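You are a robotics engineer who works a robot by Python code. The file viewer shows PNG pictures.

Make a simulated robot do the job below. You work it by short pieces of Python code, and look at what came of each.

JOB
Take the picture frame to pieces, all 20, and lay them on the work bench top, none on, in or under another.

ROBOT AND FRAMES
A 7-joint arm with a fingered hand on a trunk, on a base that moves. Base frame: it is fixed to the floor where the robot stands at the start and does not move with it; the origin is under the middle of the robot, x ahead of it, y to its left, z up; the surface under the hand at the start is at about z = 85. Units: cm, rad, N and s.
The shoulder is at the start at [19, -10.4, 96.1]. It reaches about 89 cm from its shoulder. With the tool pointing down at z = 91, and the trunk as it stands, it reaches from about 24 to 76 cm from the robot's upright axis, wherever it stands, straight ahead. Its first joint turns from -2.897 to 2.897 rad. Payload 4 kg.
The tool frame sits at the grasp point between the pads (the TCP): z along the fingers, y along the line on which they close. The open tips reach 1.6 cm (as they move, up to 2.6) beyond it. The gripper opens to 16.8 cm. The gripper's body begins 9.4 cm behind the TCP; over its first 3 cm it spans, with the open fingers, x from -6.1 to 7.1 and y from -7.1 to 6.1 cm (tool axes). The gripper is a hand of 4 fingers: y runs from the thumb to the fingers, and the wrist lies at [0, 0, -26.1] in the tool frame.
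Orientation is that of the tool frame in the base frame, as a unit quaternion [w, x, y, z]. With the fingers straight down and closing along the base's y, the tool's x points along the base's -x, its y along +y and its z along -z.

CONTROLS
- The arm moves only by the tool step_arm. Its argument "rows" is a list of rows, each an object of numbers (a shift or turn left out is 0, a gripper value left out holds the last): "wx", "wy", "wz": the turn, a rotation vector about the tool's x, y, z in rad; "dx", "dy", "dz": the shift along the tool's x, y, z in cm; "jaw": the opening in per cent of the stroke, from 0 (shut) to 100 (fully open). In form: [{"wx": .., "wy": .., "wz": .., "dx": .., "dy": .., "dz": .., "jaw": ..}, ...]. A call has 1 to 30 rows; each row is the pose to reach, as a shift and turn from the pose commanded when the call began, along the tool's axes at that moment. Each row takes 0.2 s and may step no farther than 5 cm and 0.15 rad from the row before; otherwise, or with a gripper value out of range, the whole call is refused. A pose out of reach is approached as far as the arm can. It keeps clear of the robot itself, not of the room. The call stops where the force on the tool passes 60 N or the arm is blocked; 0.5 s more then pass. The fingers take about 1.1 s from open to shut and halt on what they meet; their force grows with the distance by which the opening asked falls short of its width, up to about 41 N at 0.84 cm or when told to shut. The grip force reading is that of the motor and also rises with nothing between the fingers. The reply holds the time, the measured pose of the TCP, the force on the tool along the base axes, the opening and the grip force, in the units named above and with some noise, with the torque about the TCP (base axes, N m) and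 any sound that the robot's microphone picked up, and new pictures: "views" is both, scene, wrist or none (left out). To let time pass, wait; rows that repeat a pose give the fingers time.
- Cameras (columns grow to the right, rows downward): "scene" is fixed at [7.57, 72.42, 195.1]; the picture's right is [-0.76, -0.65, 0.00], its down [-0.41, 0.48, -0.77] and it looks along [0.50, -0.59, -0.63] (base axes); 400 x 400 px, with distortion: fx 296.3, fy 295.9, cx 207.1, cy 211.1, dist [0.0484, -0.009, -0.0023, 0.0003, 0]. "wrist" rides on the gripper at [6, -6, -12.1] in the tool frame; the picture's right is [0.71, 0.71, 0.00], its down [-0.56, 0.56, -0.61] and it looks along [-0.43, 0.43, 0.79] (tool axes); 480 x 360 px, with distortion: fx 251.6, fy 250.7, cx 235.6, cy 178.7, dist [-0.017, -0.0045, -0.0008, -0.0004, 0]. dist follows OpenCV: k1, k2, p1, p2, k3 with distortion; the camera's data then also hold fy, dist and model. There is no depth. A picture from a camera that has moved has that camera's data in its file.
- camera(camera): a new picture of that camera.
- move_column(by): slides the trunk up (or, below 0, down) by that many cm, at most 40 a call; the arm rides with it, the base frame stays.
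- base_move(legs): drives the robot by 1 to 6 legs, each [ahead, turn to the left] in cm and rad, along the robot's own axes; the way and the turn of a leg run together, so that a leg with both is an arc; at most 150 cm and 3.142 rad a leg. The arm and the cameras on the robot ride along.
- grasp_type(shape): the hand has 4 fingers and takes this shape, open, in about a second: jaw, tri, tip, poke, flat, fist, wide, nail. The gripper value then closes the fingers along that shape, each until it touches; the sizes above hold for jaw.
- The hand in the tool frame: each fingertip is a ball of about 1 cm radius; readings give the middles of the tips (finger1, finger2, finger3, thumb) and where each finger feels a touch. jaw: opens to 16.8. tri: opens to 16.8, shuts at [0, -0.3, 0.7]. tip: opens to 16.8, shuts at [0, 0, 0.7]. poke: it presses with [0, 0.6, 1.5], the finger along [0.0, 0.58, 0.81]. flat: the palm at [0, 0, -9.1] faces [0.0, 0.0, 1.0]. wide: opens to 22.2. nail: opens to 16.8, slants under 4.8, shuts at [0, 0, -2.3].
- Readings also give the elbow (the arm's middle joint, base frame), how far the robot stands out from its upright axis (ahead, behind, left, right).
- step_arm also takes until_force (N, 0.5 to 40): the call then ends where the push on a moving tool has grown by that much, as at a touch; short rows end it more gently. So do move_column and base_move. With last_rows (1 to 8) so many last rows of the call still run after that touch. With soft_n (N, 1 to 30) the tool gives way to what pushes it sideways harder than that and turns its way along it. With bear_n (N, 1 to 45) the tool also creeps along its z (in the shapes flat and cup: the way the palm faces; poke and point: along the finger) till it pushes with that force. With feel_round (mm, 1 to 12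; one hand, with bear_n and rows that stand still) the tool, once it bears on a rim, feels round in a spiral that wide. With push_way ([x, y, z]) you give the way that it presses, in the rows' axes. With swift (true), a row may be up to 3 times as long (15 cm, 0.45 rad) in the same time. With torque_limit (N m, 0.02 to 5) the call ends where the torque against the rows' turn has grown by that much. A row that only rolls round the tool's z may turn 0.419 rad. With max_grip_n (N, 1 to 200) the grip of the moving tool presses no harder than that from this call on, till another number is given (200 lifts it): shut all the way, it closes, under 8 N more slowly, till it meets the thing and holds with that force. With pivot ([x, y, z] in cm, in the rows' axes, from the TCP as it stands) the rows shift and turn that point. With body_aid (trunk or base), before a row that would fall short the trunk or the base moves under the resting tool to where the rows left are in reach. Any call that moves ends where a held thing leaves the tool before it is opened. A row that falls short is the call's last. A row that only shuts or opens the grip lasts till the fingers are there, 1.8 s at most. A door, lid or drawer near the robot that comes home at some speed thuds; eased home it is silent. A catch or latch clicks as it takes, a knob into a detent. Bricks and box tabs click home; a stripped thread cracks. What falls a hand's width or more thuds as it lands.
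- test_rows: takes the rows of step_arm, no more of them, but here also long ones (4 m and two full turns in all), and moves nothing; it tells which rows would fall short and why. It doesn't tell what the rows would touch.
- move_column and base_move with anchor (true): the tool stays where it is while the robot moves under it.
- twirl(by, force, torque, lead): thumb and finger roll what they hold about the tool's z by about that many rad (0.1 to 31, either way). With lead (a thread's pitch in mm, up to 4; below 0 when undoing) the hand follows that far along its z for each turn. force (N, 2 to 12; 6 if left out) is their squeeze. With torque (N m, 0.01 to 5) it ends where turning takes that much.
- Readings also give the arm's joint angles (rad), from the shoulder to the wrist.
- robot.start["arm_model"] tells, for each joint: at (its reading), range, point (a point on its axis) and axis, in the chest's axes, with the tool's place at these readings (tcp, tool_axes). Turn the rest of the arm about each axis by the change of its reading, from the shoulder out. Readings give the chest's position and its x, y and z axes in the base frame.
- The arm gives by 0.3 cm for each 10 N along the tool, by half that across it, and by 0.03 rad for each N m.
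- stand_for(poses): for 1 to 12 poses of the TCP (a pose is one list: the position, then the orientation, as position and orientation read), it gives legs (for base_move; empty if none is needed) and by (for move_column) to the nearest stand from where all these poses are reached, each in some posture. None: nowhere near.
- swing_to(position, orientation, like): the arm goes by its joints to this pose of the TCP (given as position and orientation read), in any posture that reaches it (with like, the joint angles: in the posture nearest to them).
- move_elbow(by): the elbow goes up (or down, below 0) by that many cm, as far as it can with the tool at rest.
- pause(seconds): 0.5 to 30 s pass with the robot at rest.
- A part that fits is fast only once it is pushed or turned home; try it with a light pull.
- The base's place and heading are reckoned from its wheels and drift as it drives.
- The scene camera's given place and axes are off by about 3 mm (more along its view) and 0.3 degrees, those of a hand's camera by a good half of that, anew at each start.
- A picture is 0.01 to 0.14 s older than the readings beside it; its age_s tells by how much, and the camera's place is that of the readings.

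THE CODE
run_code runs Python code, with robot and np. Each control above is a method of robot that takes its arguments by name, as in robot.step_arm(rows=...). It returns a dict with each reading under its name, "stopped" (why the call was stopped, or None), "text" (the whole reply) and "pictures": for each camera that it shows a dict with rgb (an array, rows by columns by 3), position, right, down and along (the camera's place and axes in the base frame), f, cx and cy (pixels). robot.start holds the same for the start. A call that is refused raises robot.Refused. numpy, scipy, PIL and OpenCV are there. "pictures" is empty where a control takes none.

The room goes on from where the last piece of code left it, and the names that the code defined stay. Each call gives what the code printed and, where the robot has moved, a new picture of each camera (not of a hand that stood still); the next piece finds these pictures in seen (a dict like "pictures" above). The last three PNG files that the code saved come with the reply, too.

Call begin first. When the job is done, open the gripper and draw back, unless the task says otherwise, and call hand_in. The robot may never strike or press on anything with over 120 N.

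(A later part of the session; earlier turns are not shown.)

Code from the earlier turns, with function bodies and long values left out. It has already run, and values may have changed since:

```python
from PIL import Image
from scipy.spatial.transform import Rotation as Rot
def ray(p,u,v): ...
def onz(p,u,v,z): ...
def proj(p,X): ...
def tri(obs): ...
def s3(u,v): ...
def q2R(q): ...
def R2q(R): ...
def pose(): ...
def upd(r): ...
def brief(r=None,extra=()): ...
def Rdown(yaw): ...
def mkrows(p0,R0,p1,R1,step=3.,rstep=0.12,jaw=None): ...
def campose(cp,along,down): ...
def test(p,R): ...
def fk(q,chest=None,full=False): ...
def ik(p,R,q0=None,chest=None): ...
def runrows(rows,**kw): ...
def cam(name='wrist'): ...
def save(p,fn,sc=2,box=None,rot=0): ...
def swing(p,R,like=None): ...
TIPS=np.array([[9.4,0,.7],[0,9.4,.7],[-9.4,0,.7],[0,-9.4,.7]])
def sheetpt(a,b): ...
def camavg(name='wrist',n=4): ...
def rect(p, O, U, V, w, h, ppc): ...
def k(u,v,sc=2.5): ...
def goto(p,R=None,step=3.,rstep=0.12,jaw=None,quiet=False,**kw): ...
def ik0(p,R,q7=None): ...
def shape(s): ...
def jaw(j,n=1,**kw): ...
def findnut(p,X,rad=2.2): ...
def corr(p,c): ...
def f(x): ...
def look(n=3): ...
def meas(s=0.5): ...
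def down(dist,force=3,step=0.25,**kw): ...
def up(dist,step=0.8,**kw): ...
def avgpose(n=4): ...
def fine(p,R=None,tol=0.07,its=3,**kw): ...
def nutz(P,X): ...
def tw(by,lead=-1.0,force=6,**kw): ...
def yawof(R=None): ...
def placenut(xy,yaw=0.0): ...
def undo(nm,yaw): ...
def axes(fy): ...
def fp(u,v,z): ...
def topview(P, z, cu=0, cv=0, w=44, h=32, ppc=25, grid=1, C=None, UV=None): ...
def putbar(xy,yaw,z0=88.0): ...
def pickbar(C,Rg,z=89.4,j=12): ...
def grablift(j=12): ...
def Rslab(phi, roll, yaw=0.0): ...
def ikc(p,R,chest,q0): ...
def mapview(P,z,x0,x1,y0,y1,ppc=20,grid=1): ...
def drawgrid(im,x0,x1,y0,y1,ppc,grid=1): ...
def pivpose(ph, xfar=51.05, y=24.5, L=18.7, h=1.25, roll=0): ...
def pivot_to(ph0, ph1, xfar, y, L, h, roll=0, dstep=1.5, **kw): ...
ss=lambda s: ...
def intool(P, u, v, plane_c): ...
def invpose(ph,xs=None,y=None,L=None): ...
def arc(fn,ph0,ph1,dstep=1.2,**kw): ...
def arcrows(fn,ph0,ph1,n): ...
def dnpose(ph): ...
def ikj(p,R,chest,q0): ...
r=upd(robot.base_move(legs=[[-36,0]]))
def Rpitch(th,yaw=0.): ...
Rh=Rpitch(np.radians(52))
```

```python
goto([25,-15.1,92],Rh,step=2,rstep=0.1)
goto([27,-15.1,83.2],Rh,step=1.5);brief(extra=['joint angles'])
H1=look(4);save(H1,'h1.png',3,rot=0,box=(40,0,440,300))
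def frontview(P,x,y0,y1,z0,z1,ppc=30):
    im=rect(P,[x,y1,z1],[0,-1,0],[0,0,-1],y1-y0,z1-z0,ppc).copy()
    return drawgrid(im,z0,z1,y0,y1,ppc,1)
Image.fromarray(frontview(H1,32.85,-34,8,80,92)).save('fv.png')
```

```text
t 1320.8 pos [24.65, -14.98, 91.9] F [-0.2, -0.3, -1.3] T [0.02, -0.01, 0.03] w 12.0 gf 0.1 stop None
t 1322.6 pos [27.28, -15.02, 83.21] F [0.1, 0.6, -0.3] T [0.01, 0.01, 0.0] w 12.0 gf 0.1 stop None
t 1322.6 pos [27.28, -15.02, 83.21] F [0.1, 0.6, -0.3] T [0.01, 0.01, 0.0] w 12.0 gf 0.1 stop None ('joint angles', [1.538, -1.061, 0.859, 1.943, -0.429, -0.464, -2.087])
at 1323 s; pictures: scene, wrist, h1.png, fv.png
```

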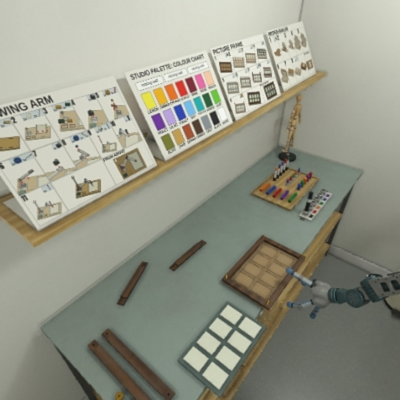

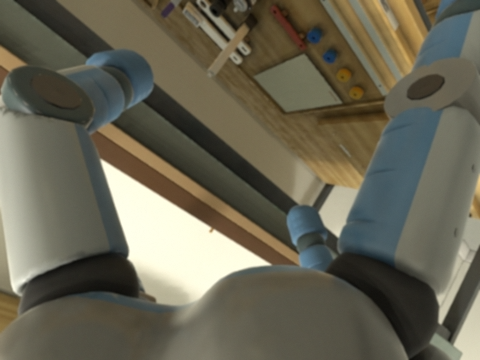

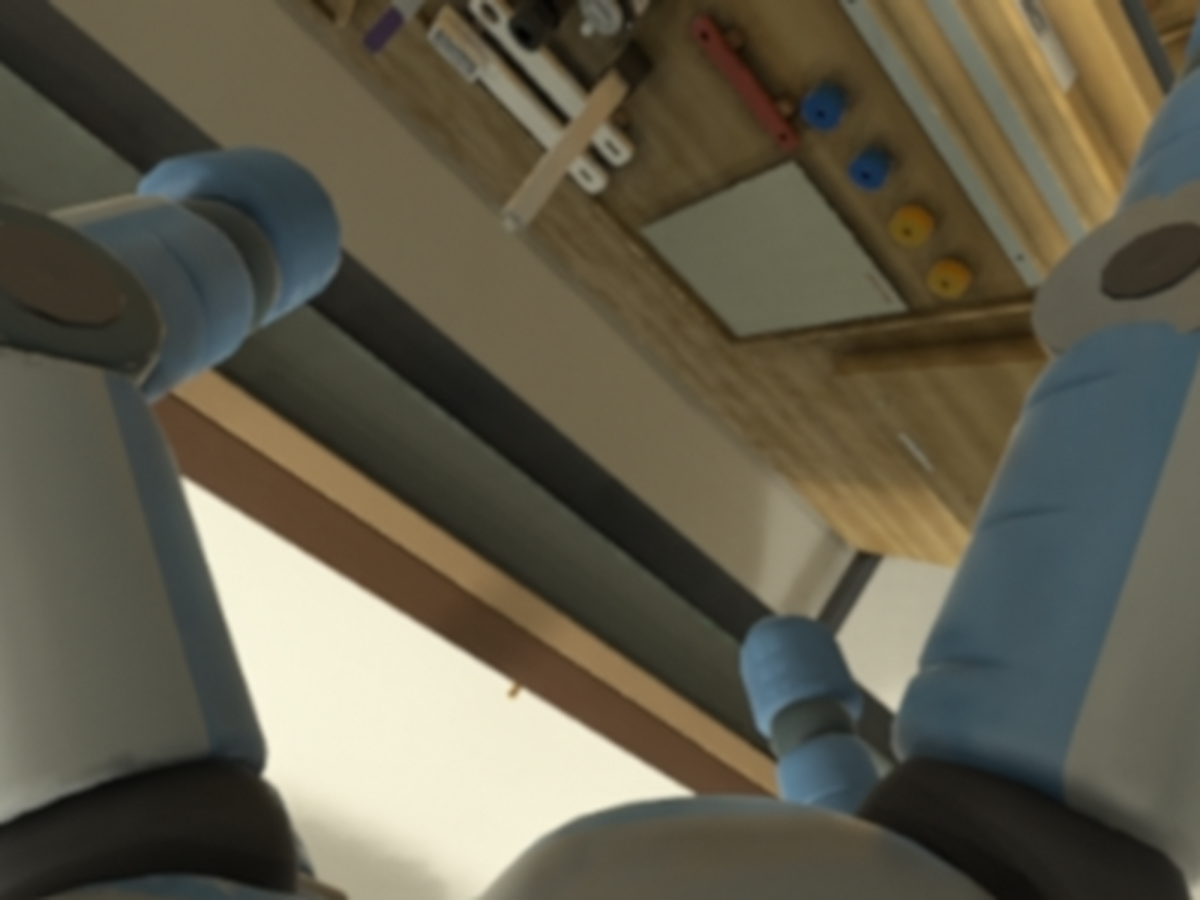

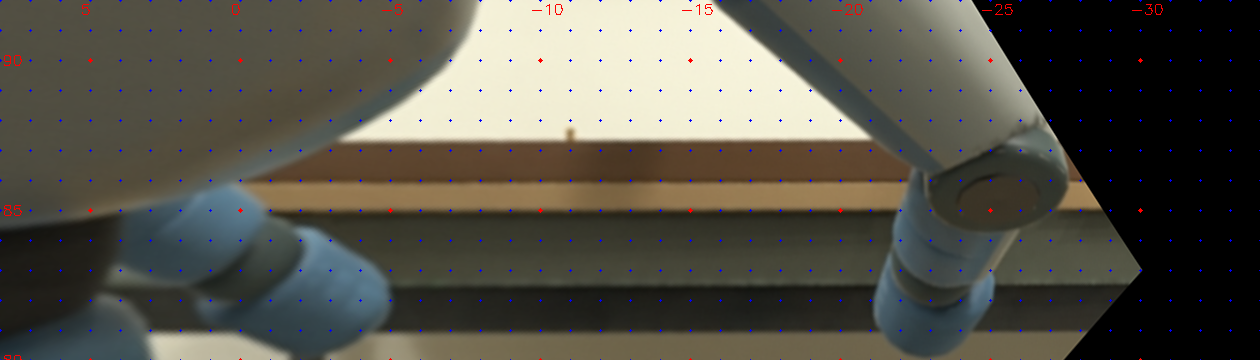

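```python
r=goto([32.5,-15.1,83.1],Rh,step=0.5,until_force=3)
r=up(1.6,0.25,until_force=2.5);brief(r,['touch'])
r=up(0.8,0.2);r=meas();brief(r,['mean force','touch'])
H1=look(2);Image.fromarray(frontview(H1,32.85,-34,8,80,92)).save('fv.png')
```

```text
t 1325.3 pos [32.24, -15.2, 83.18] F [0.5, 0.5, 0.4] T [-0.02, 0.0, 0.03] w 12.0 gf 0.0 stop None
t 1326.9 pos [32.37, -15.2, 83.9] F [-1.0, 0.5, -1.5] T [-0.01, -0.03, -0.02] w 12.07 gf 0.1 stop stopped in row 6: the force on the tool changed by as much as was asked; the commanded pose now lies on the row's line, as far along as the tool got ('touch', [None, [-0.79, 7.16, -0.69], None, [-0.95, -7.15, -0.54]])
t 1328.7 pos [32.41, -15.18, 84.65] F [-1.9, -0.4, -3.4] T [-0.01, -0.05, 0.0] w 12.14 gf 0.1 stop None ('mean force', [-2.57, -0.05, -0.98]) ('touch', [None, [-0.73, 7.29, -0.56], None, [-0.75, -7.25, -0.42]])
at 1329 s; pictures: scene, wrist, fv.png
```

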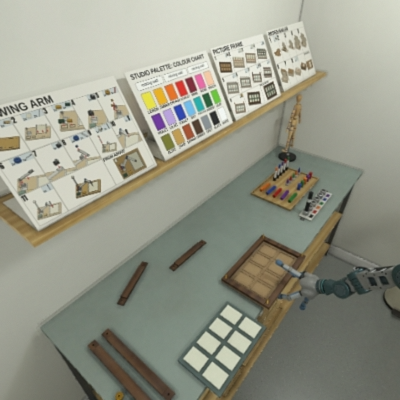

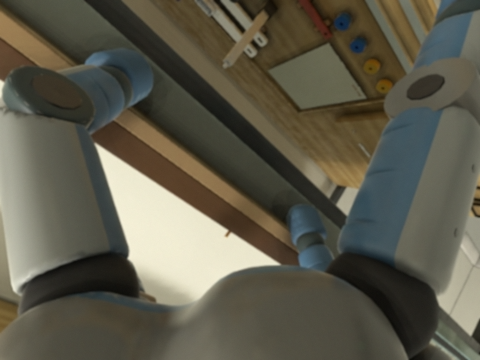

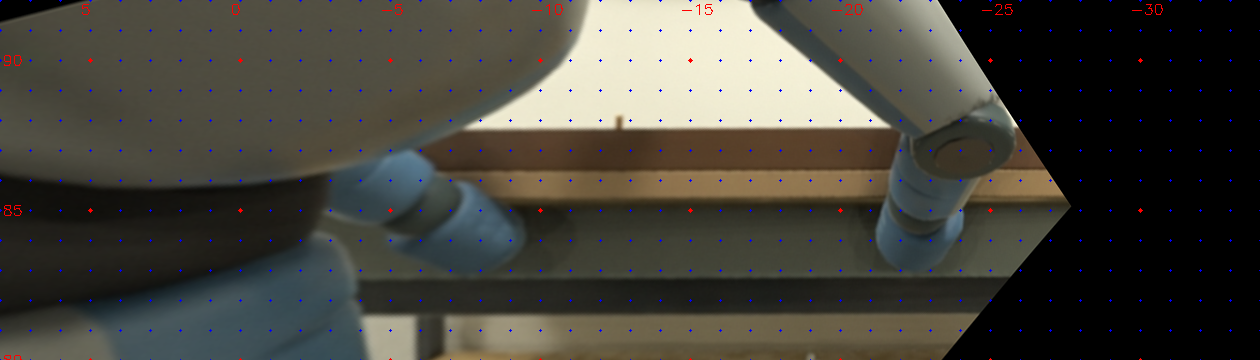

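```python
r=up(0.5,0.17);brief(r)
p=pose()[0]
r=goto(p+[1.3,0,0],Rh,step=0.2,until_force=8);r=meas();brief(r,['mean force','touch'])
H1=look(2);Image.fromarray(frontview(H1,34,-34,8,80,92)).save('fv.png')
r=up(-1.8,0.25);brief(r,['touch'])
r=goto([28,-15.1,83.0],Rh,step=0.8)
r=goto([26,-15.1,95],Rh,step=2)
r=goto([26,-15.1,100],Rpitch(np.radians(20)),step=2);brief(extra=['joint angles'])
H2=look(3);Image.fromarray(mapview(H2,87.5,26,60,-38,6,25)).save('m2.png')
```

```text
t 1329.6 pos [32.19, -15.18, 85.1] F [-0.7, -0.3, -4.0] T [-0.02, -0.01, 0.01] w 12.06 gf 0.1 stop None
t 1331.5 pos [33.56, -15.16, 85.12] F [-3.4, -0.3, -3.5] T [-0.03, -0.02, 0.11] w 12.06 gf 0.2 stop None
t 1332.0 pos [33.57, -15.17, 85.1] F [-2.0, 0.7, -4.3] T [-0.08, -0.04, -0.04] w 12.02 gf 0.0 stop None ('mean force', [-3.44, 0.37, -3.86]) ('touch', [None, [-0.9, 7.19, -0.23], None, [-0.78, -7.07, -0.3]])
t 1334.1 pos [33.62, -15.14, 83.6] F [-1.8, -0.7, 0.6] T [0.04, -0.02, 0.14] w 11.98 gf 0.2 stop None ('touch', [None, [-0.58, 7.51, 1.55], None, None])
t 1336.1 pos [28.03, -15.13, 82.88] F [-0.4, -0.1, -0.9] T [0.0, 0.0, 0.0] w 12.11 gf 0.0 stop None
t 1338.0 pos [25.99, -15.02, 94.93] F [-0.2, 0.0, -0.8] T [0.0, 0.03, -0.02] w 12.11 gf 0.0 stop None
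t 1339.4 pos [26.04, -15.19, 100.03] F [0.1, -0.3, 0.7] T [0.04, -0.01, -0.03] w 12.11 gf 0.2 stop None
t 1339.4 pos [26.04, -15.19, 100.03] F [0.1, -0.3, 0.7] T [0.04, -0.01, -0.03] w 12.11 gf 0.2 stop None ('joint angles', [1.229, -0.833, 0.374, 1.634, -0.199, 0.798, -1.813])
at 1339 s; pictures: scene, wrist, fv.png, m2.png
```

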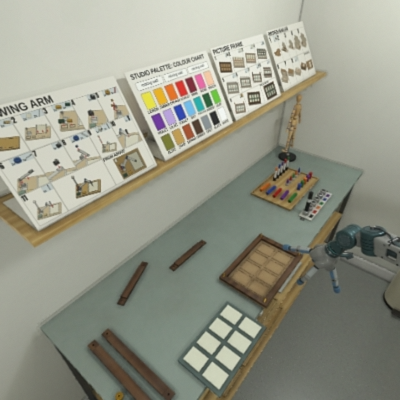

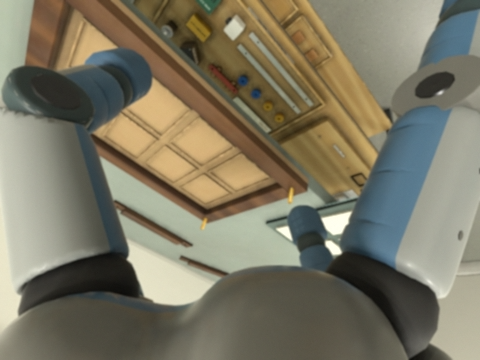

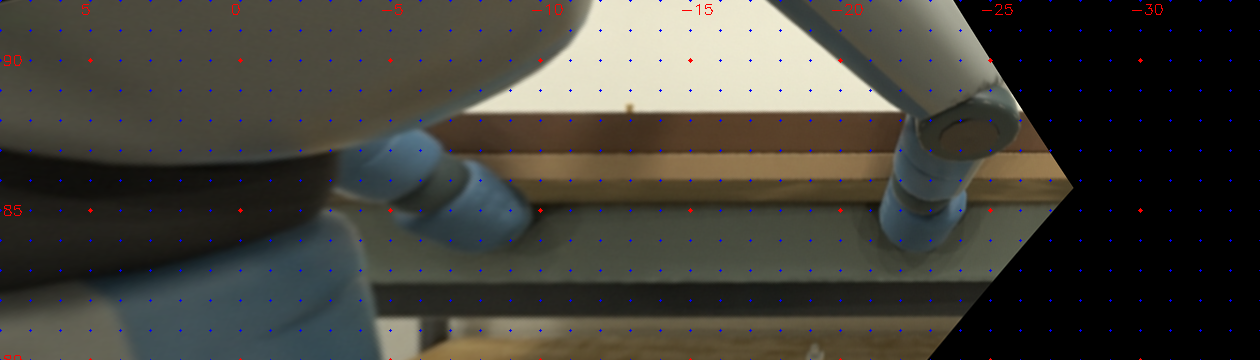

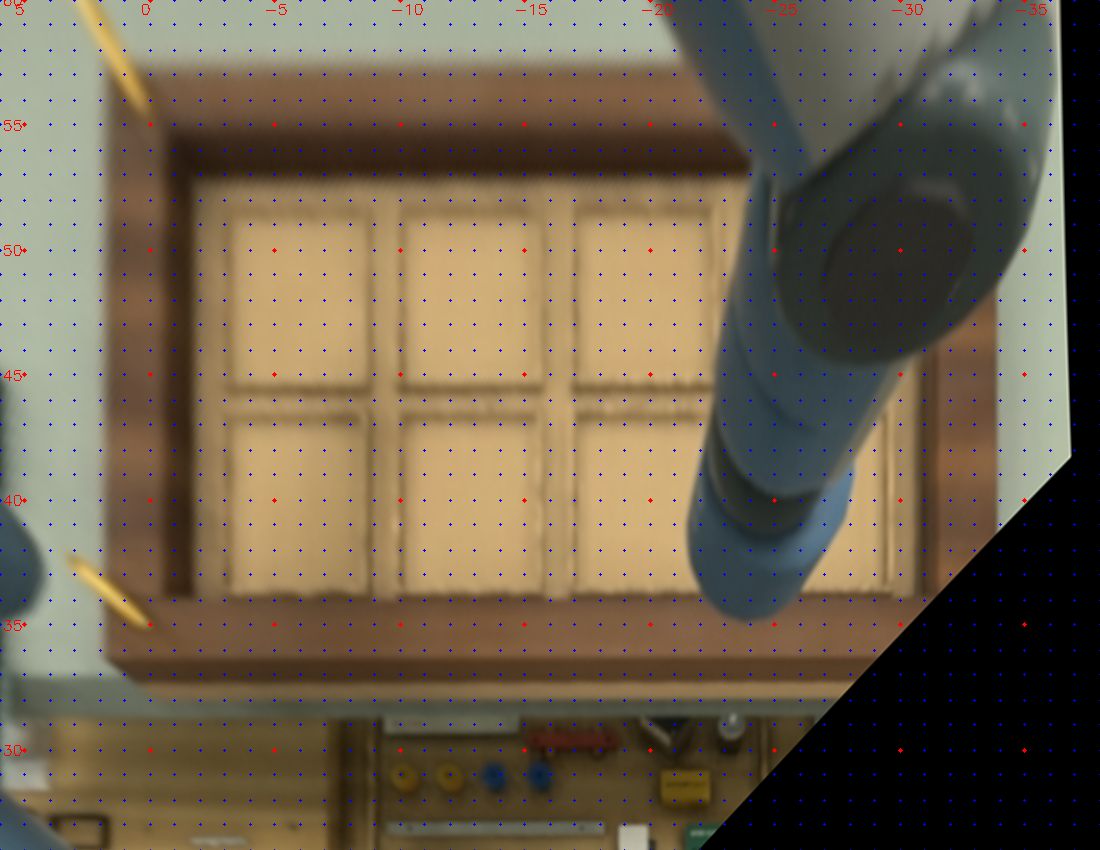

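```python
goto([14,-16,100],Rdown(0),quiet=True)
r=upd(robot.base_move(legs=[[18,0]],until_force=10));brief(r,['robot x, y, heading'])
goto([31.4,-16.1,93],Rdown(0),quiet=True)
r=goto([31.4,-16.1,87.7],Rdown(0),step=0.7,until_force=3)
r=goto([40,-16.1,87.7],Rdown(0),step=0.3,until_force=15);brief(r,['touch'])
```

```text
t 1345.0 pos [32.36, -16.17, 100.06] F [0.2, -0.5, 0.4] T [-0.04, 0.0, -0.03] w 12.11 gf 0.1 stop None ('robot x, y, heading', [-13.56, 14.93, -0.008])
t 1348.7 pos [31.35, -16.25, 87.62] F [0.4, 0.1, -0.1] T [0.0, 0.01, 0.01] w 12.11 gf 0.1 stop None
t 1354.9 pos [39.74, -16.11, 87.66] F [-4.3, 0.6, -0.2] T [-0.01, 0.06, 0.01] w 11.75 gf 0.4 stop None
t 1354.9 pos [39.74, -16.11, 87.66] F [-4.3, 0.6, -0.2] T [-0.01, 0.06, 0.01] w 11.75 gf 0.4 stop None ('touch', [None, [-0.75, 6.63, 0.39], None, [-0.83, -6.75, 0.36]])
at 1355 s; pictures: scene, wrist
```

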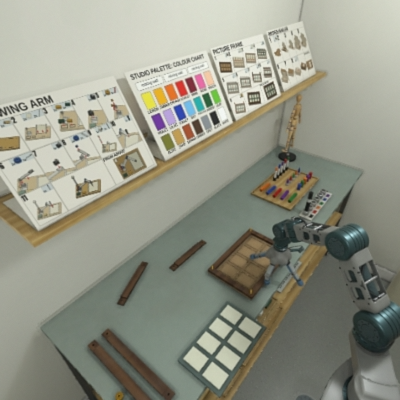

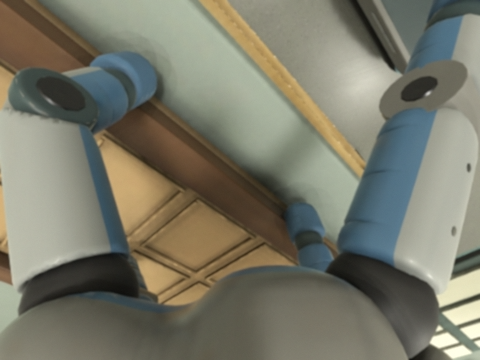

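```python
r=goto([48.8,-16.1,87.7],Rdown(0),step=0.35,until_force=15)
r=runrows([dict(dx=0.5),dict(dx=1.0),dict(dx=1.3)]);up(8,1.5)
r=upd(robot.base_move(legs=[[17.3,0]],until_force=10));brief(r,['robot x, y, heading'])
goto([58,2,103],Rdown(-2.1),quiet=True);M2=look(3)
Image.fromarray(mapview(M2,87.45,44,84,-40,10,22)).save('m2.png')
```

```text
t 1360.5 pos [48.73, -16.02, 87.69] F [-4.9, 0.0, 1.1] T [0.02, 0.05, -0.02] w 11.92 gf 0.5 stop None
t 1367.2 pos [64.98, -16.17, 95.66] F [0.1, 0.1, -0.4] T [0.01, 0.01, 0.02] w 12.14 gf 0.1 stop None ('robot x, y, heading', [3.42, 14.63, -0.01])
at 1371 s; pictures: scene, wrist, m2.png
```

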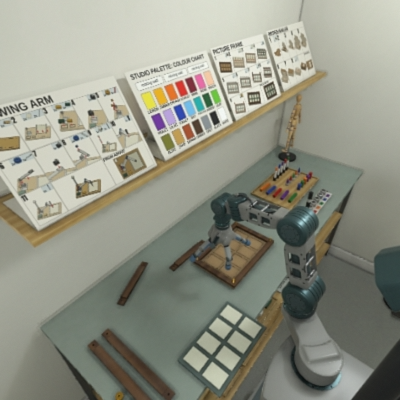

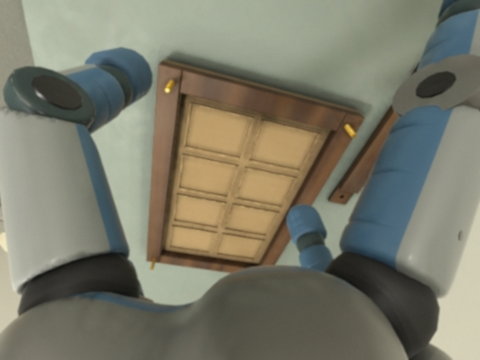

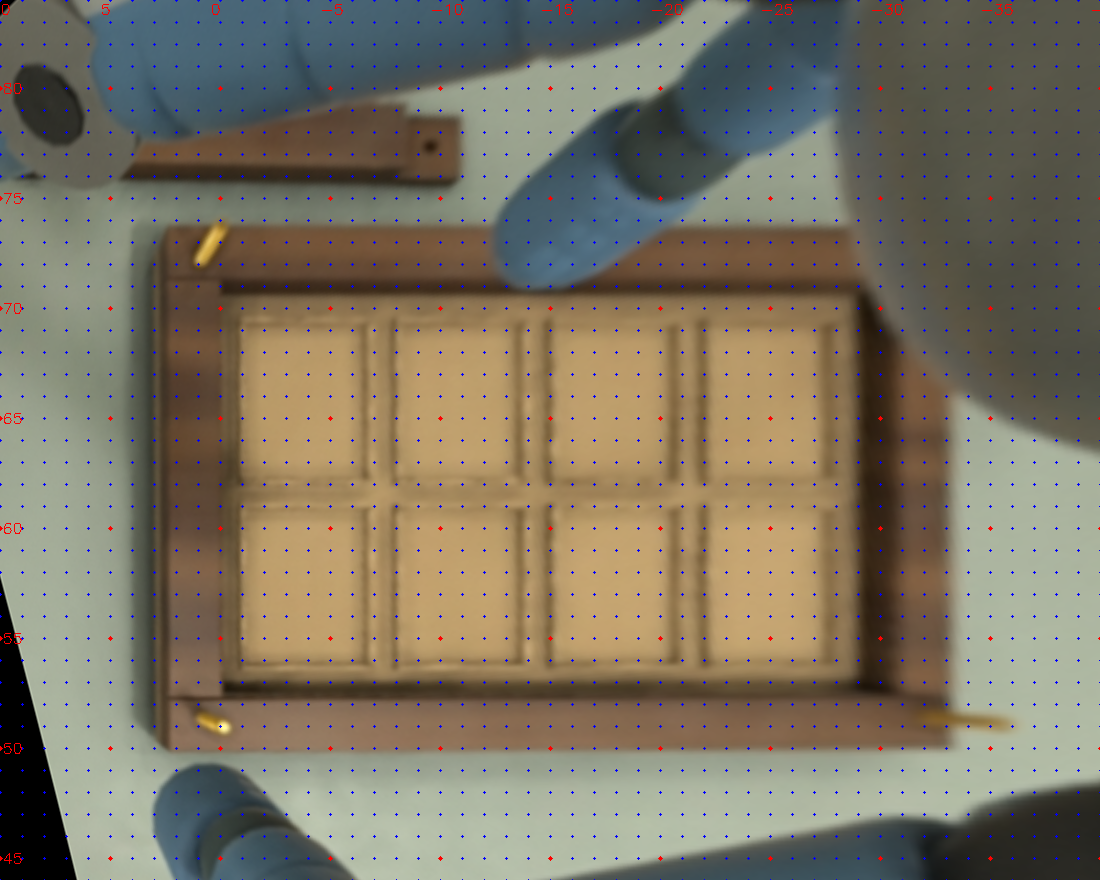

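```python
Rg=Rdown(-np.pi/2);jaw(64,2)
goto([61.85,4.8,94],Rg,quiet=True)
r=goto([61.85,4.8,87.7],Rg,step=0.8,until_force=3)
r=goto([61.85,-14.6,87.7],Rg,step=0.4,until_force=15)
r=goto(pose()[0]+[0,1.3,0],step=0.5,quiet=True);up(7,1.5)
goto([47.6,-33.4,95],Rdown(-0.8),quiet=True);goto([47.6,-33.4,94],Rdown(0),quiet=True)
M2=look(2);Image.fromarray(mapview(M2,87.45,44,84,-55,-5,22)).save('m2.png')
```

```text
t 1376.6 pos [62.13, 5.04, 87.71] F [-0.5, -0.9, 0.2] T [-0.02, 0.03, 0.0] w 10.76 gf 0.0 stop None
t 1387.6 pos [61.95, -14.44, 87.76] F [-0.2, 4.6, -1.0] T [0.03, 0.05, 0.04] w 10.84 gf 0.0 stop None
at 1394 s; pictures: scene, wrist, m2.png
```

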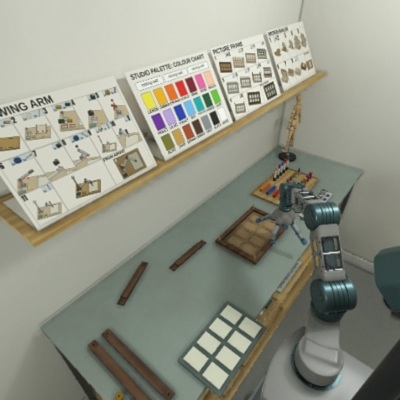

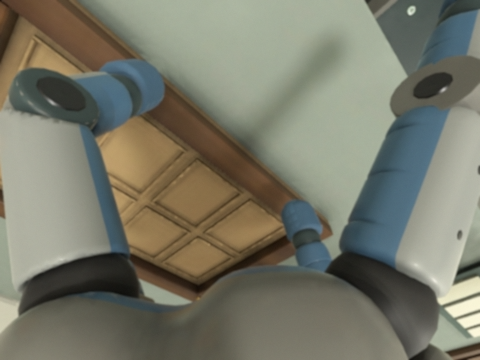

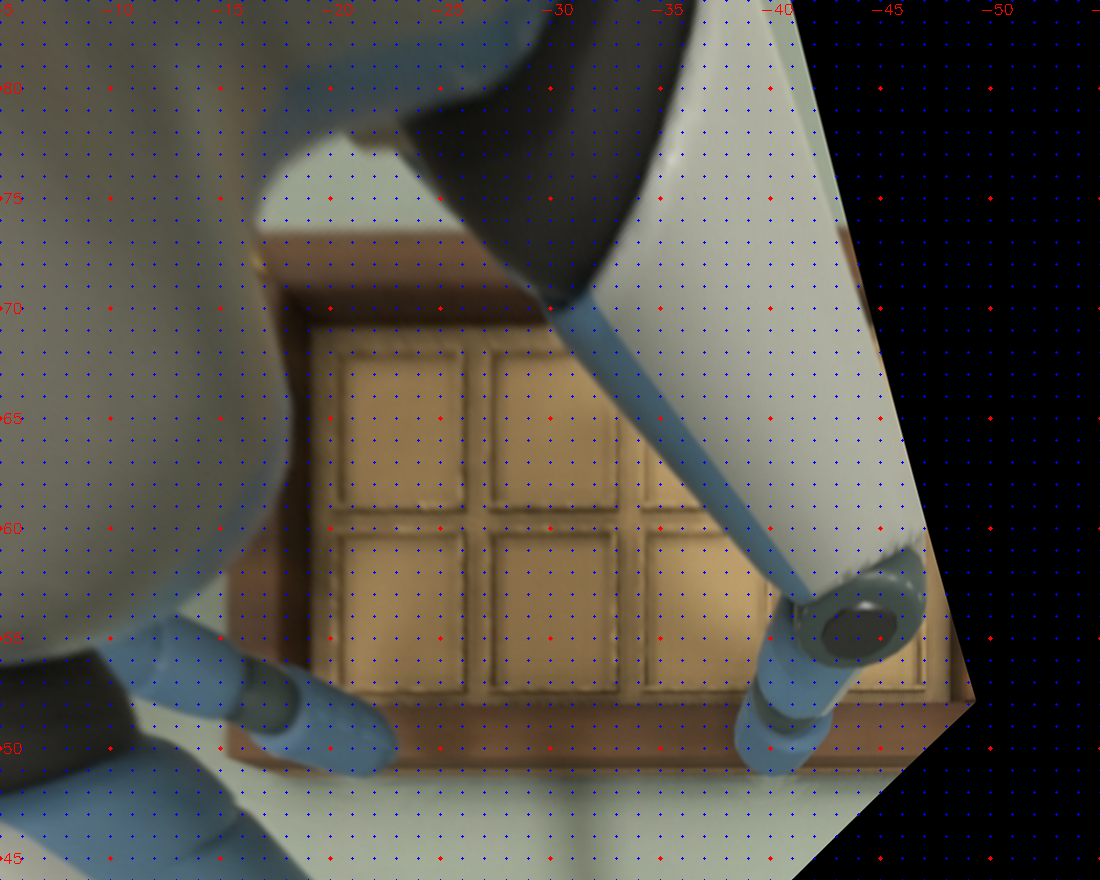

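```python
r=goto([47.6,-33.4,87.7],Rdown(0),step=0.8,until_force=3)
r=goto([58.3,-33.4,87.7],Rdown(0),step=0.4,until_force=15)
r=goto(pose()[0]+[-1.3,0,0],step=0.5,quiet=True);up(8,1.5)
goto([48,-5,95],Rdown(0),quiet=True);jaw(12,2)
goto([48,-5,87.6],Rdown(0),step=1.2,quiet=True)
r=down(1.2,2,0.3);brief(r,['touch','fingertips'])
for N in (3,5):
    r=runrows([dict(dz=0.)]*4,bear_n=N);brief(r)
    for k_ in range(3):
        r=runrows([dict(dx=-0.3*(i+1)) for i in range(5)],bear_n=N);brief(r,['fingertips'])
up(3,1)
```

```text
t 1397.0 pos [47.7, -33.29, 87.76] F [0.2, 0.1, 0.3] T [0.0, -0.03, -0.01] w 10.62 gf 0.2 stop None
t 1402.9 pos [58.0, -33.65, 87.75] F [-5.6, -0.7, -0.8] T [0.07, 0.04, -0.04] w 10.73 gf 0.0 stop None
t 1413.4 pos [47.91, -5.08, 86.82] F [-0.2, -0.5, 0.2] T [-0.05, 0.0, 0.01] w 2.03 gf 0.1 stop stopped in row 4: the force on the tool changed by as much as was asked; the commanded pose now lies on the row's line, as far along as the tool got ('touch', [None, None, None, [-0.3, -2.11, 1.81]]) ('fingertips', [[12.38, -0.02, -1.29], [-0.01, 1.86, 0.7], [-12.36, -0.05, -1.27], [0.07, -1.9, 0.73]])
t 1414.4 pos [47.91, -5.09, 86.81] F [0.3, -0.2, 2.4] T [-0.04, 0.0, 0.03] w 2.03 gf 0.0 stop None
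t 1415.8 pos [49.44, -5.17, 86.79] F [-1.1, 0.6, 2.3] T [-0.02, 0.02, -0.04] w 2.02 gf 0.1 stop None ('fingertips', [[12.38, -0.02, -1.29], [0.08, 2.0, 0.58], [-12.36, -0.05, -1.27], [0.07, -1.9, 0.73]])
t 1417.1 pos [50.97, -5.09, 86.72] F [-1.3, 0.7, 2.5] T [-0.05, 0.02, 0.01] w 1.99 gf 0.0 stop None ('fingertips', [[12.38, -0.02, -1.29], [-0.04, 1.95, 0.58], [-12.36, -0.05, -1.27], [0.04, -2.02, 0.67]])
t 1418.5 pos [52.38, -5.08, 86.74] F [-1.1, 1.0, 3.7] T [-0.05, 0.0, -0.03] w 2.16 gf 0.0 stop None ('fingertips', [[12.38, -0.02, -1.29], [0.06, 2.05, 0.57], [-12.36, -0.05, -1.27], [-0.08, -1.95, 0.62]])
t 1419.6 pos [52.35, -5.19, 86.8] F [-1.3, -0.8, 5.9] T [-0.14, 0.0, -0.02] w 1.95 gf 0.0 stop None
t 1421.1 pos [53.88, -4.93, 86.75] F [-0.1, 0.8, 4.9] T [0.0, 0.02, 0.02] w 1.98 gf 0.0 stop None ('fingertips', [[12.38, -0.02, -1.29], [0.0, 1.67, 0.67], [-12.38, -0.01, -1.23], [-0.02, -1.69, 0.59]])
t 1422.6 pos [55.41, -4.96, 86.83] F [-2.9, 0.4, 7.0] T [0.01, 0.03, 0.01] w 1.93 gf 0.0 stop None ('fingertips', [[12.38, -0.02, -1.29], [-0.05, 2.02, 0.69], [-12.36, 0.0, -1.27], [-0.02, -2.08, 0.69]])
t 1424.1 pos [57.0, -5.09, 86.7] F [-2.3, 0.4, 5.5] T [-0.1, 0.01, 0.0] w 2.01 gf 0.0 stop None ('fingertips', [[12.38, -0.02, -1.29], [0.0, 1.92, 0.56], [-12.36, 0.0, -1.27], [-0.06, -1.96, 0.71]])
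at 1425 s; pictures: scene, wrist
```

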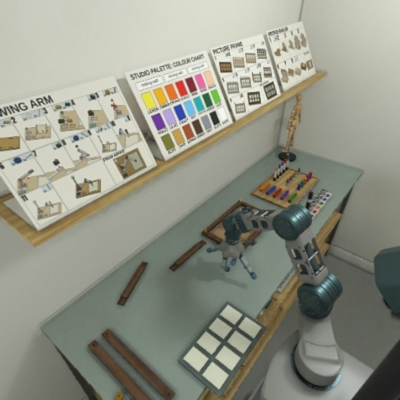

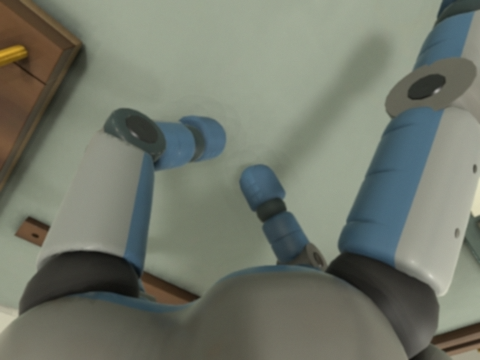

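```python
jaw(100,1)
goto([40,14,104],Rdown(0.7),quiet=True);M1=look(3)
goto([40,36,104],Rdown(-2.2),quiet=True);M2=look(3)
for z in (86.0,86.3):
    Image.fromarray(np.vstack([mapview(M1,z,28,52,5,45,25),mapview(M2,z,28,52,5,45,25)])).save('m%d.png'%(z*10))
```

```text
at 1434 s; pictures: scene, wrist, m860.png, m863.png
```

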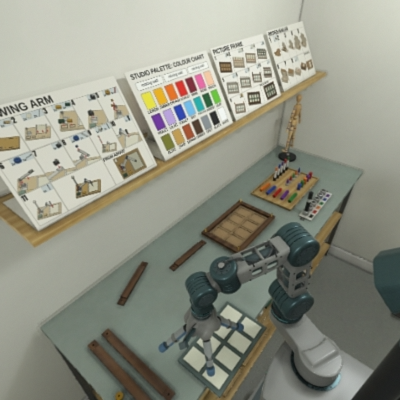

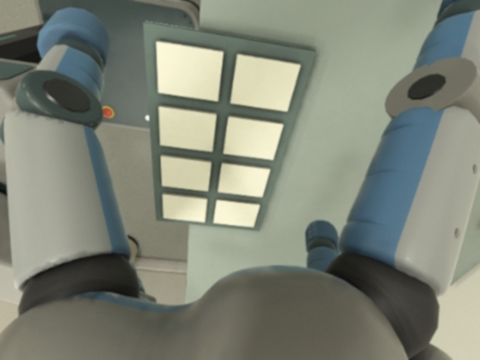

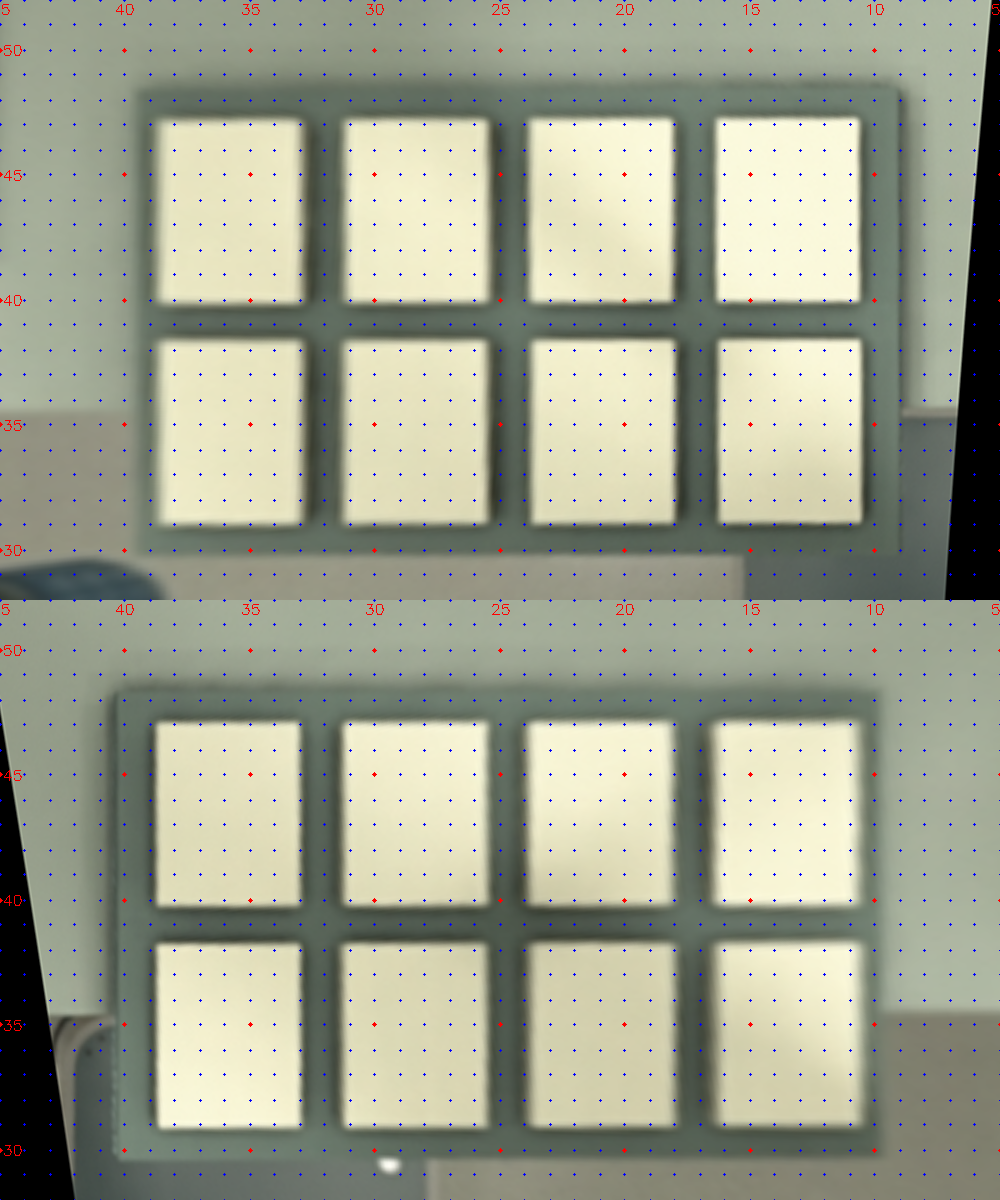

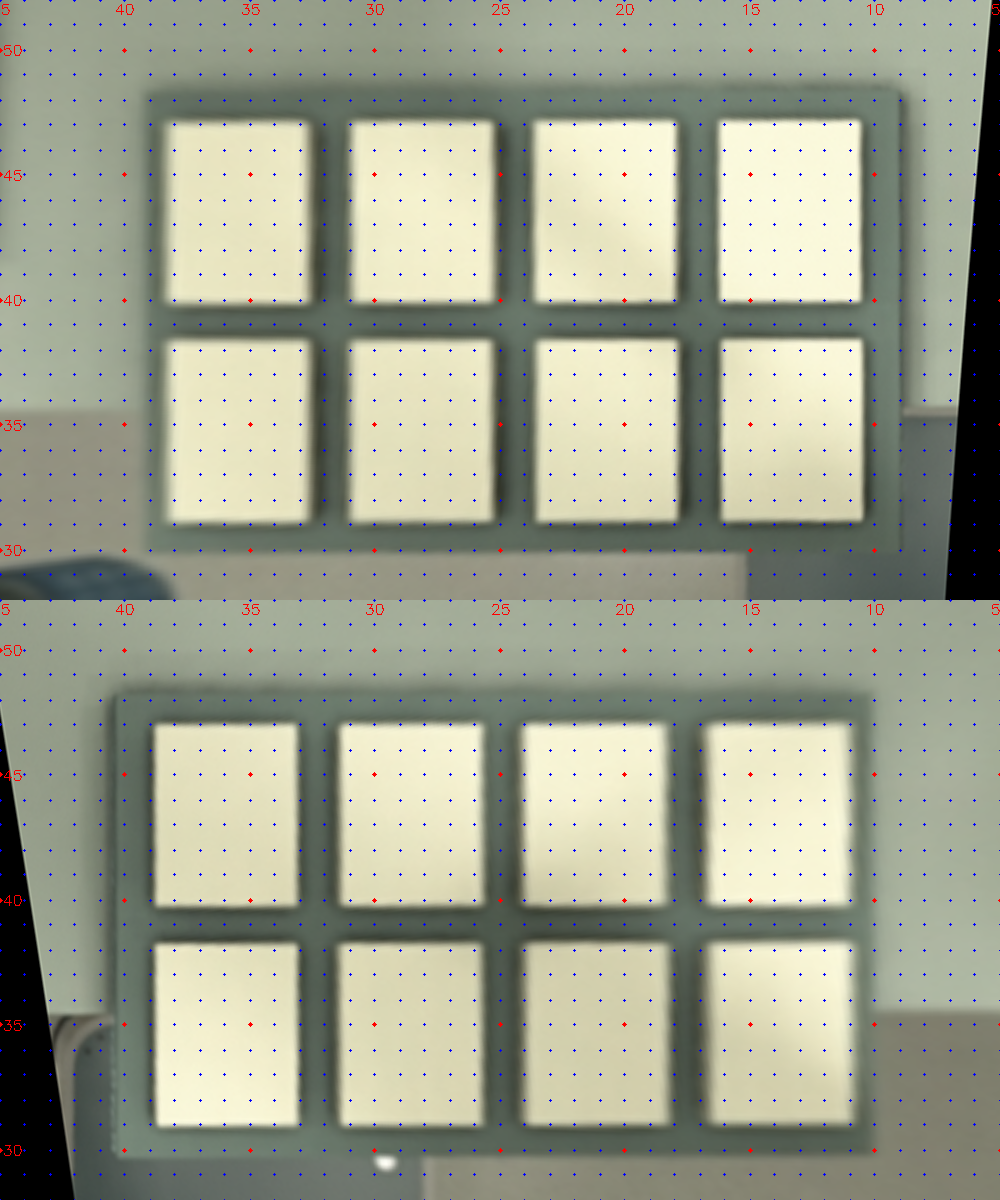

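```python
shape('jaw')
al=np.array([0.1,1,-0.5]);al/=np.linalg.norm(al)
p,R=campose(np.array([45,9,86])-26*al,al,[0,0,1])
tips=[p+R@t for t in TIPS];dz=max(0,87.3-min(t[2] for t in tips));p=p+[0,0,dz];print(p,dz,tips)
goto([44,10,102],Rdown(-0.7),quiet=True)
goto([45,0,99],Rdown(0.7),quiet=True)
print(test(p+[0,0,5],R))
goto(p+[0,0,5],R);goto(p,R,until_force=3,step=1)
A3=look(8); save(A3,'a3.png',6,box=(140,90,340,250),rot=180)
```

```text
[43.97 -1.33 90.82] 0.45017334254431773 [array([36.79, -6.32, 86.85]), array([37.98,  5.59, 92.62]), array([51.21,  4.27, 92.62]), array([50.02, -7.64, 86.85])]
every row is in reach
fingertips at the last pose, as now bent (base frame): [[36.9, -6.2, 92.4], [38.0, 5.7, 98.1], [51.2, 4.2, 98.2], [50.1, -7.6, 92.4]]
t 1442.4 pos [43.95, -1.27, 96.02] F [0.4, 1.1, 0.5] T [0.01, -0.01, -0.01] w 16.74 gf 0.0 stop None
t 1444.8 pos [43.91, -1.4, 90.59] F [0.1, 0.2, 0.2] T [0.0, -0.01, 0.01] w 16.74 gf 0.0 stop None
at 1445 s; pictures: scene, wrist, a3.png
```

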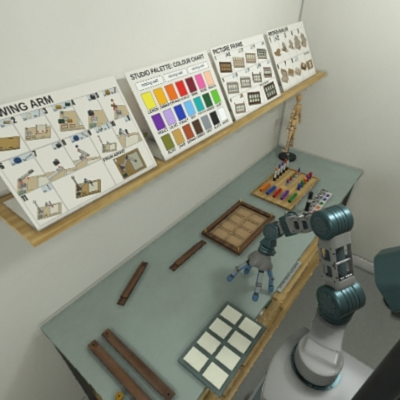

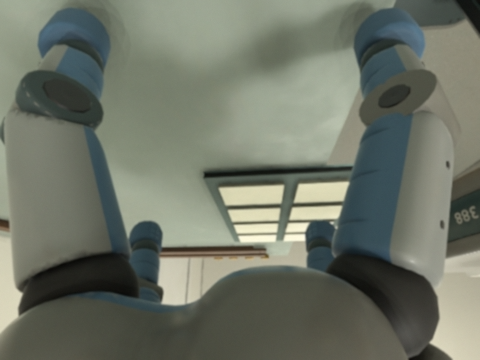

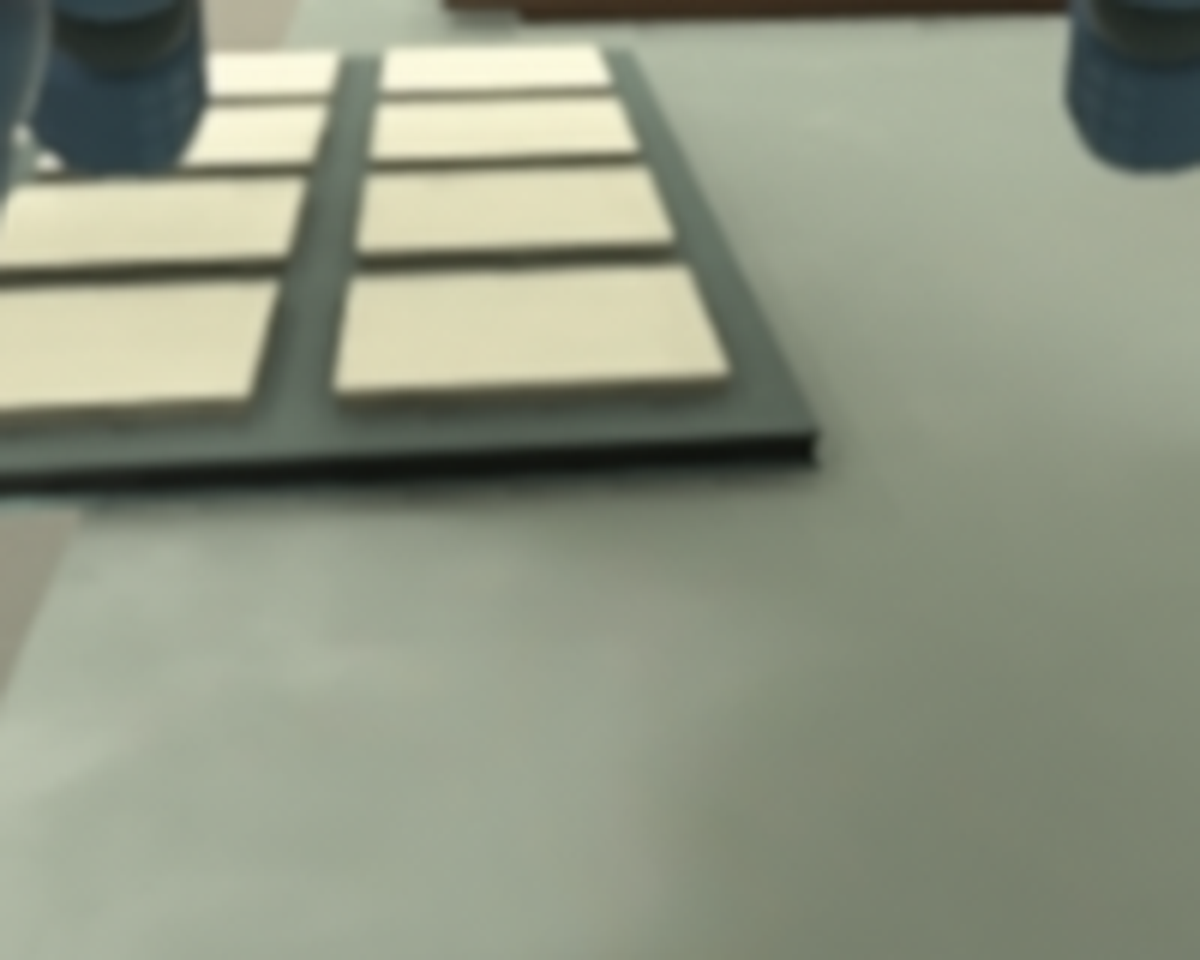

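```python
goto(pose()[0]+[0,0,7],quiet=True)
goto([43,10,97],Rdown(0),quiet=True);shape('tip');jaw(10,2)
goto([42.5,13.45,89.0],Rdown(0),step=1.2,quiet=True)
r=down(1.5,2,0.3);brief(r,['touch']);print(avgpose()[0])
P1=look(2)
r=runrows([dict(dz=0.)]*3,bear_n=2.5);brief(r)
r=runrows([dict(dx=-0.25*(i+1)) for i in range(8)],bear_n=2.5);brief(r,['touch'])
P2=look(2)
Image.fromarray(np.hstack([mapview(P1,86.3,32,56,4,28,25),mapview(P2,86.3,32,56,4,28,25)])).save('m.png')
```

```text
t 1455.1 pos [42.46, 13.39, 88.16] F [-0.2, 0.2, 0.4] T [0.04, -0.01, 0.01] w 1.83 gf 0.0 stop stopped in row 5: the force on the tool changed by as much as was asked; the commanded pose now lies on the row's line, as far along as the tool got ('touch', [None, [0.13, 1.87, 1.82], None, None])
[42.47 13.38 88.17]
t 1457.3 pos [42.47, 13.39, 88.15] F [0.4, 0.7, 2.9] T [0.01, 0.01, 0.01] w 1.83 gf 0.0 stop None
t 1459.4 pos [44.62, 13.4, 88.07] F [0.0, 0.5, 1.6] T [0.02, -0.01, 0.02] w 1.79 gf 0.0 stop None ('touch', [None, [0.05, 1.93, 1.8], None, None])
at 1459 s; pictures: scene, wrist, m.png
```

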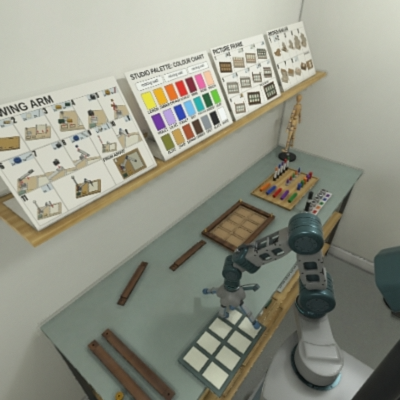

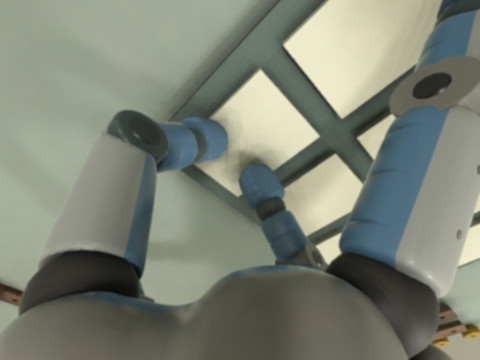

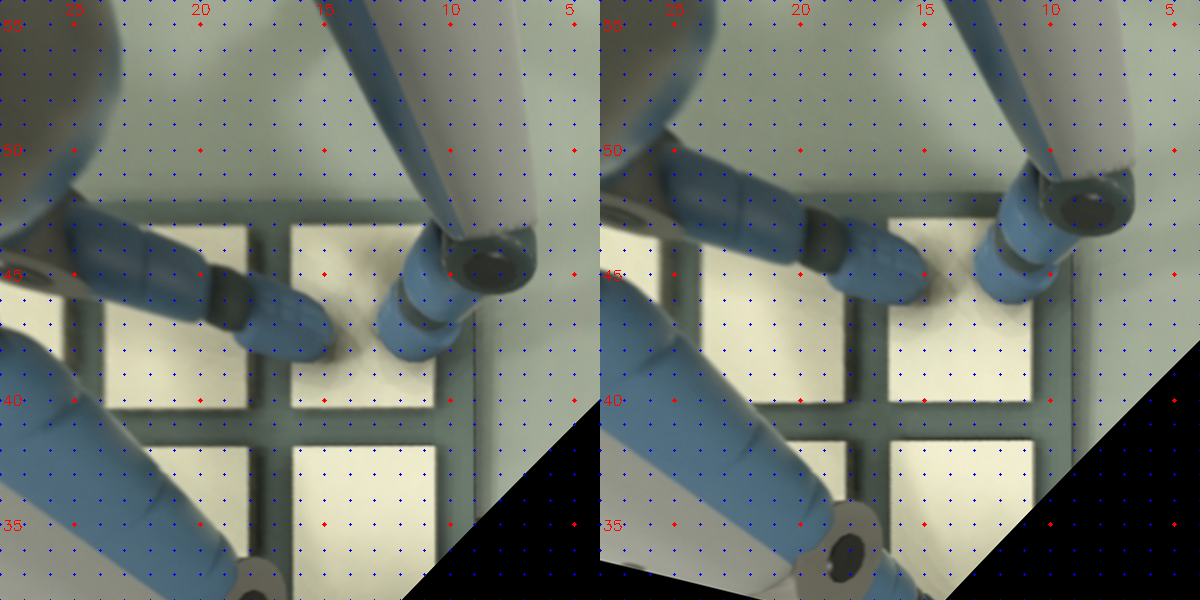

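```python
up(8,1.5);jaw(80,2)
r=upd(robot.base_move(legs=[[-15,0]]));brief(r,['robot x, y, heading'])
goto([27.6,24.6,95],Rdown(0),quiet=True)
P1=look(3);Image.fromarray(mapview(P1,86.0,24,52,5,45,25)).save('m.png')
print(test([27.6,24.6,86.3],Rdown(0)))
```

```text
t 1464.0 pos [29.42, 13.31, 96.11] F [-0.7, -0.5, -0.2] T [0.02, 0.01, -0.02] w 13.53 gf 0.0 stop None ('robot x, y, heading', [-11.21, 14.66, -0.01])
every row is in reach
fingertips at the last pose, as now bent (base frame): [[15.2, 24.7, 87.4], [27.6, 32.4, 85.5], [40.0, 24.7, 87.5], [27.6, 17.0, 85.5]]
at 1465 s; pictures: scene, wrist, m.png
```

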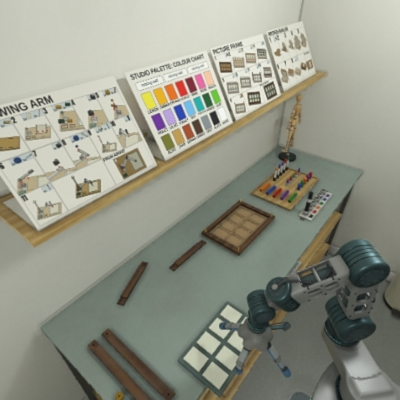

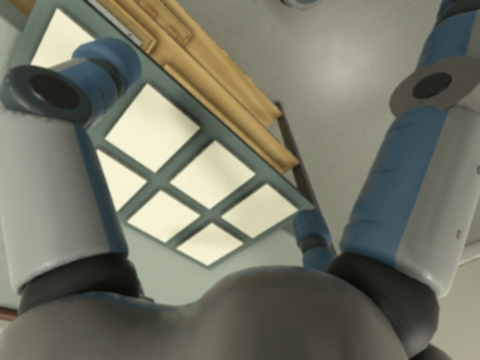

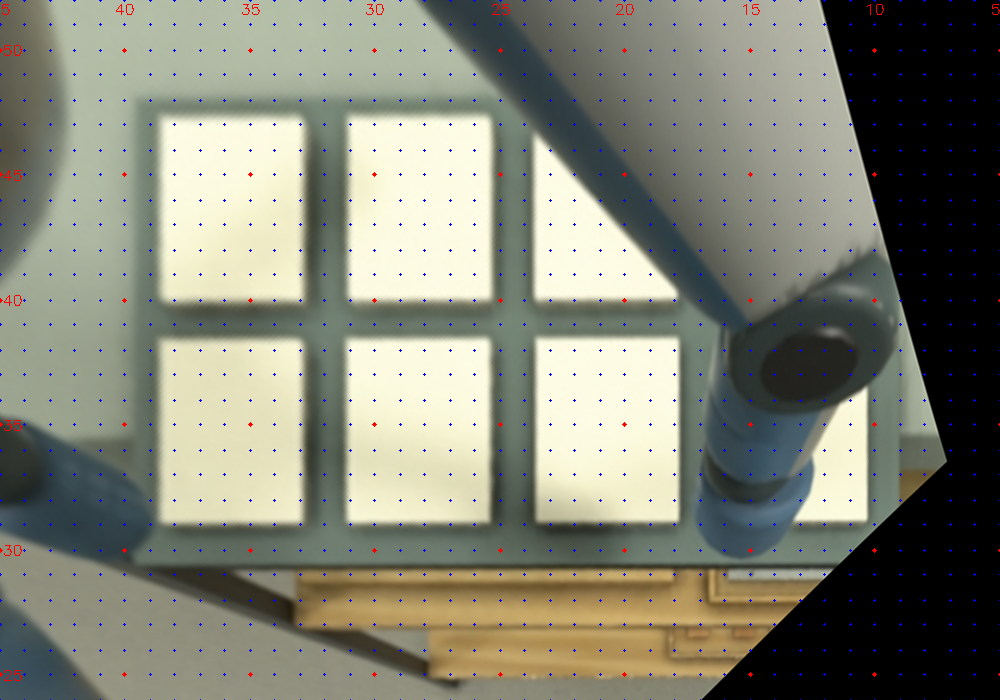

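```python
r=goto([27.6,24.4,86.4],Rdown(0),step=0.8,until_force=3)
r=goto([34.0,24.4,86.4],Rdown(0),step=0.25,until_force=6);brief(r,['touch'])
r=goto([33.3,24.4,86.4],Rdown(0),step=0.35,quiet=True);up(7,1.0)
P1=look(3);Image.fromarray(mapview(P1,86.0,28,58,5,45,25)).save('m.png');save(P1,'p1.png',3,box=(100,0,380,280))
```

```text
t 1469.2 pos [27.54, 24.45, 86.45] F [-0.1, -0.5, -0.1] T [-0.02, 0.02, -0.02] w 13.53 gf 0.0 stop None
t 1474.8 pos [34.16, 24.39, 86.27] F [-1.9, 0.9, 1.6] T [-0.07, -0.01, -0.02] w 13.53 gf 0.0 stop None
t 1474.8 pos [34.16, 24.39, 86.27] F [-1.9, 0.9, 1.6] T [-0.07, -0.01, -0.02] w 13.53 gf 0.0 stop None ('touch', [None, [-0.79, 7.78, 0.99], None, [-0.71, -7.73, 1.07]])
at 1478 s; pictures: scene, wrist, m.png, p1.png
```

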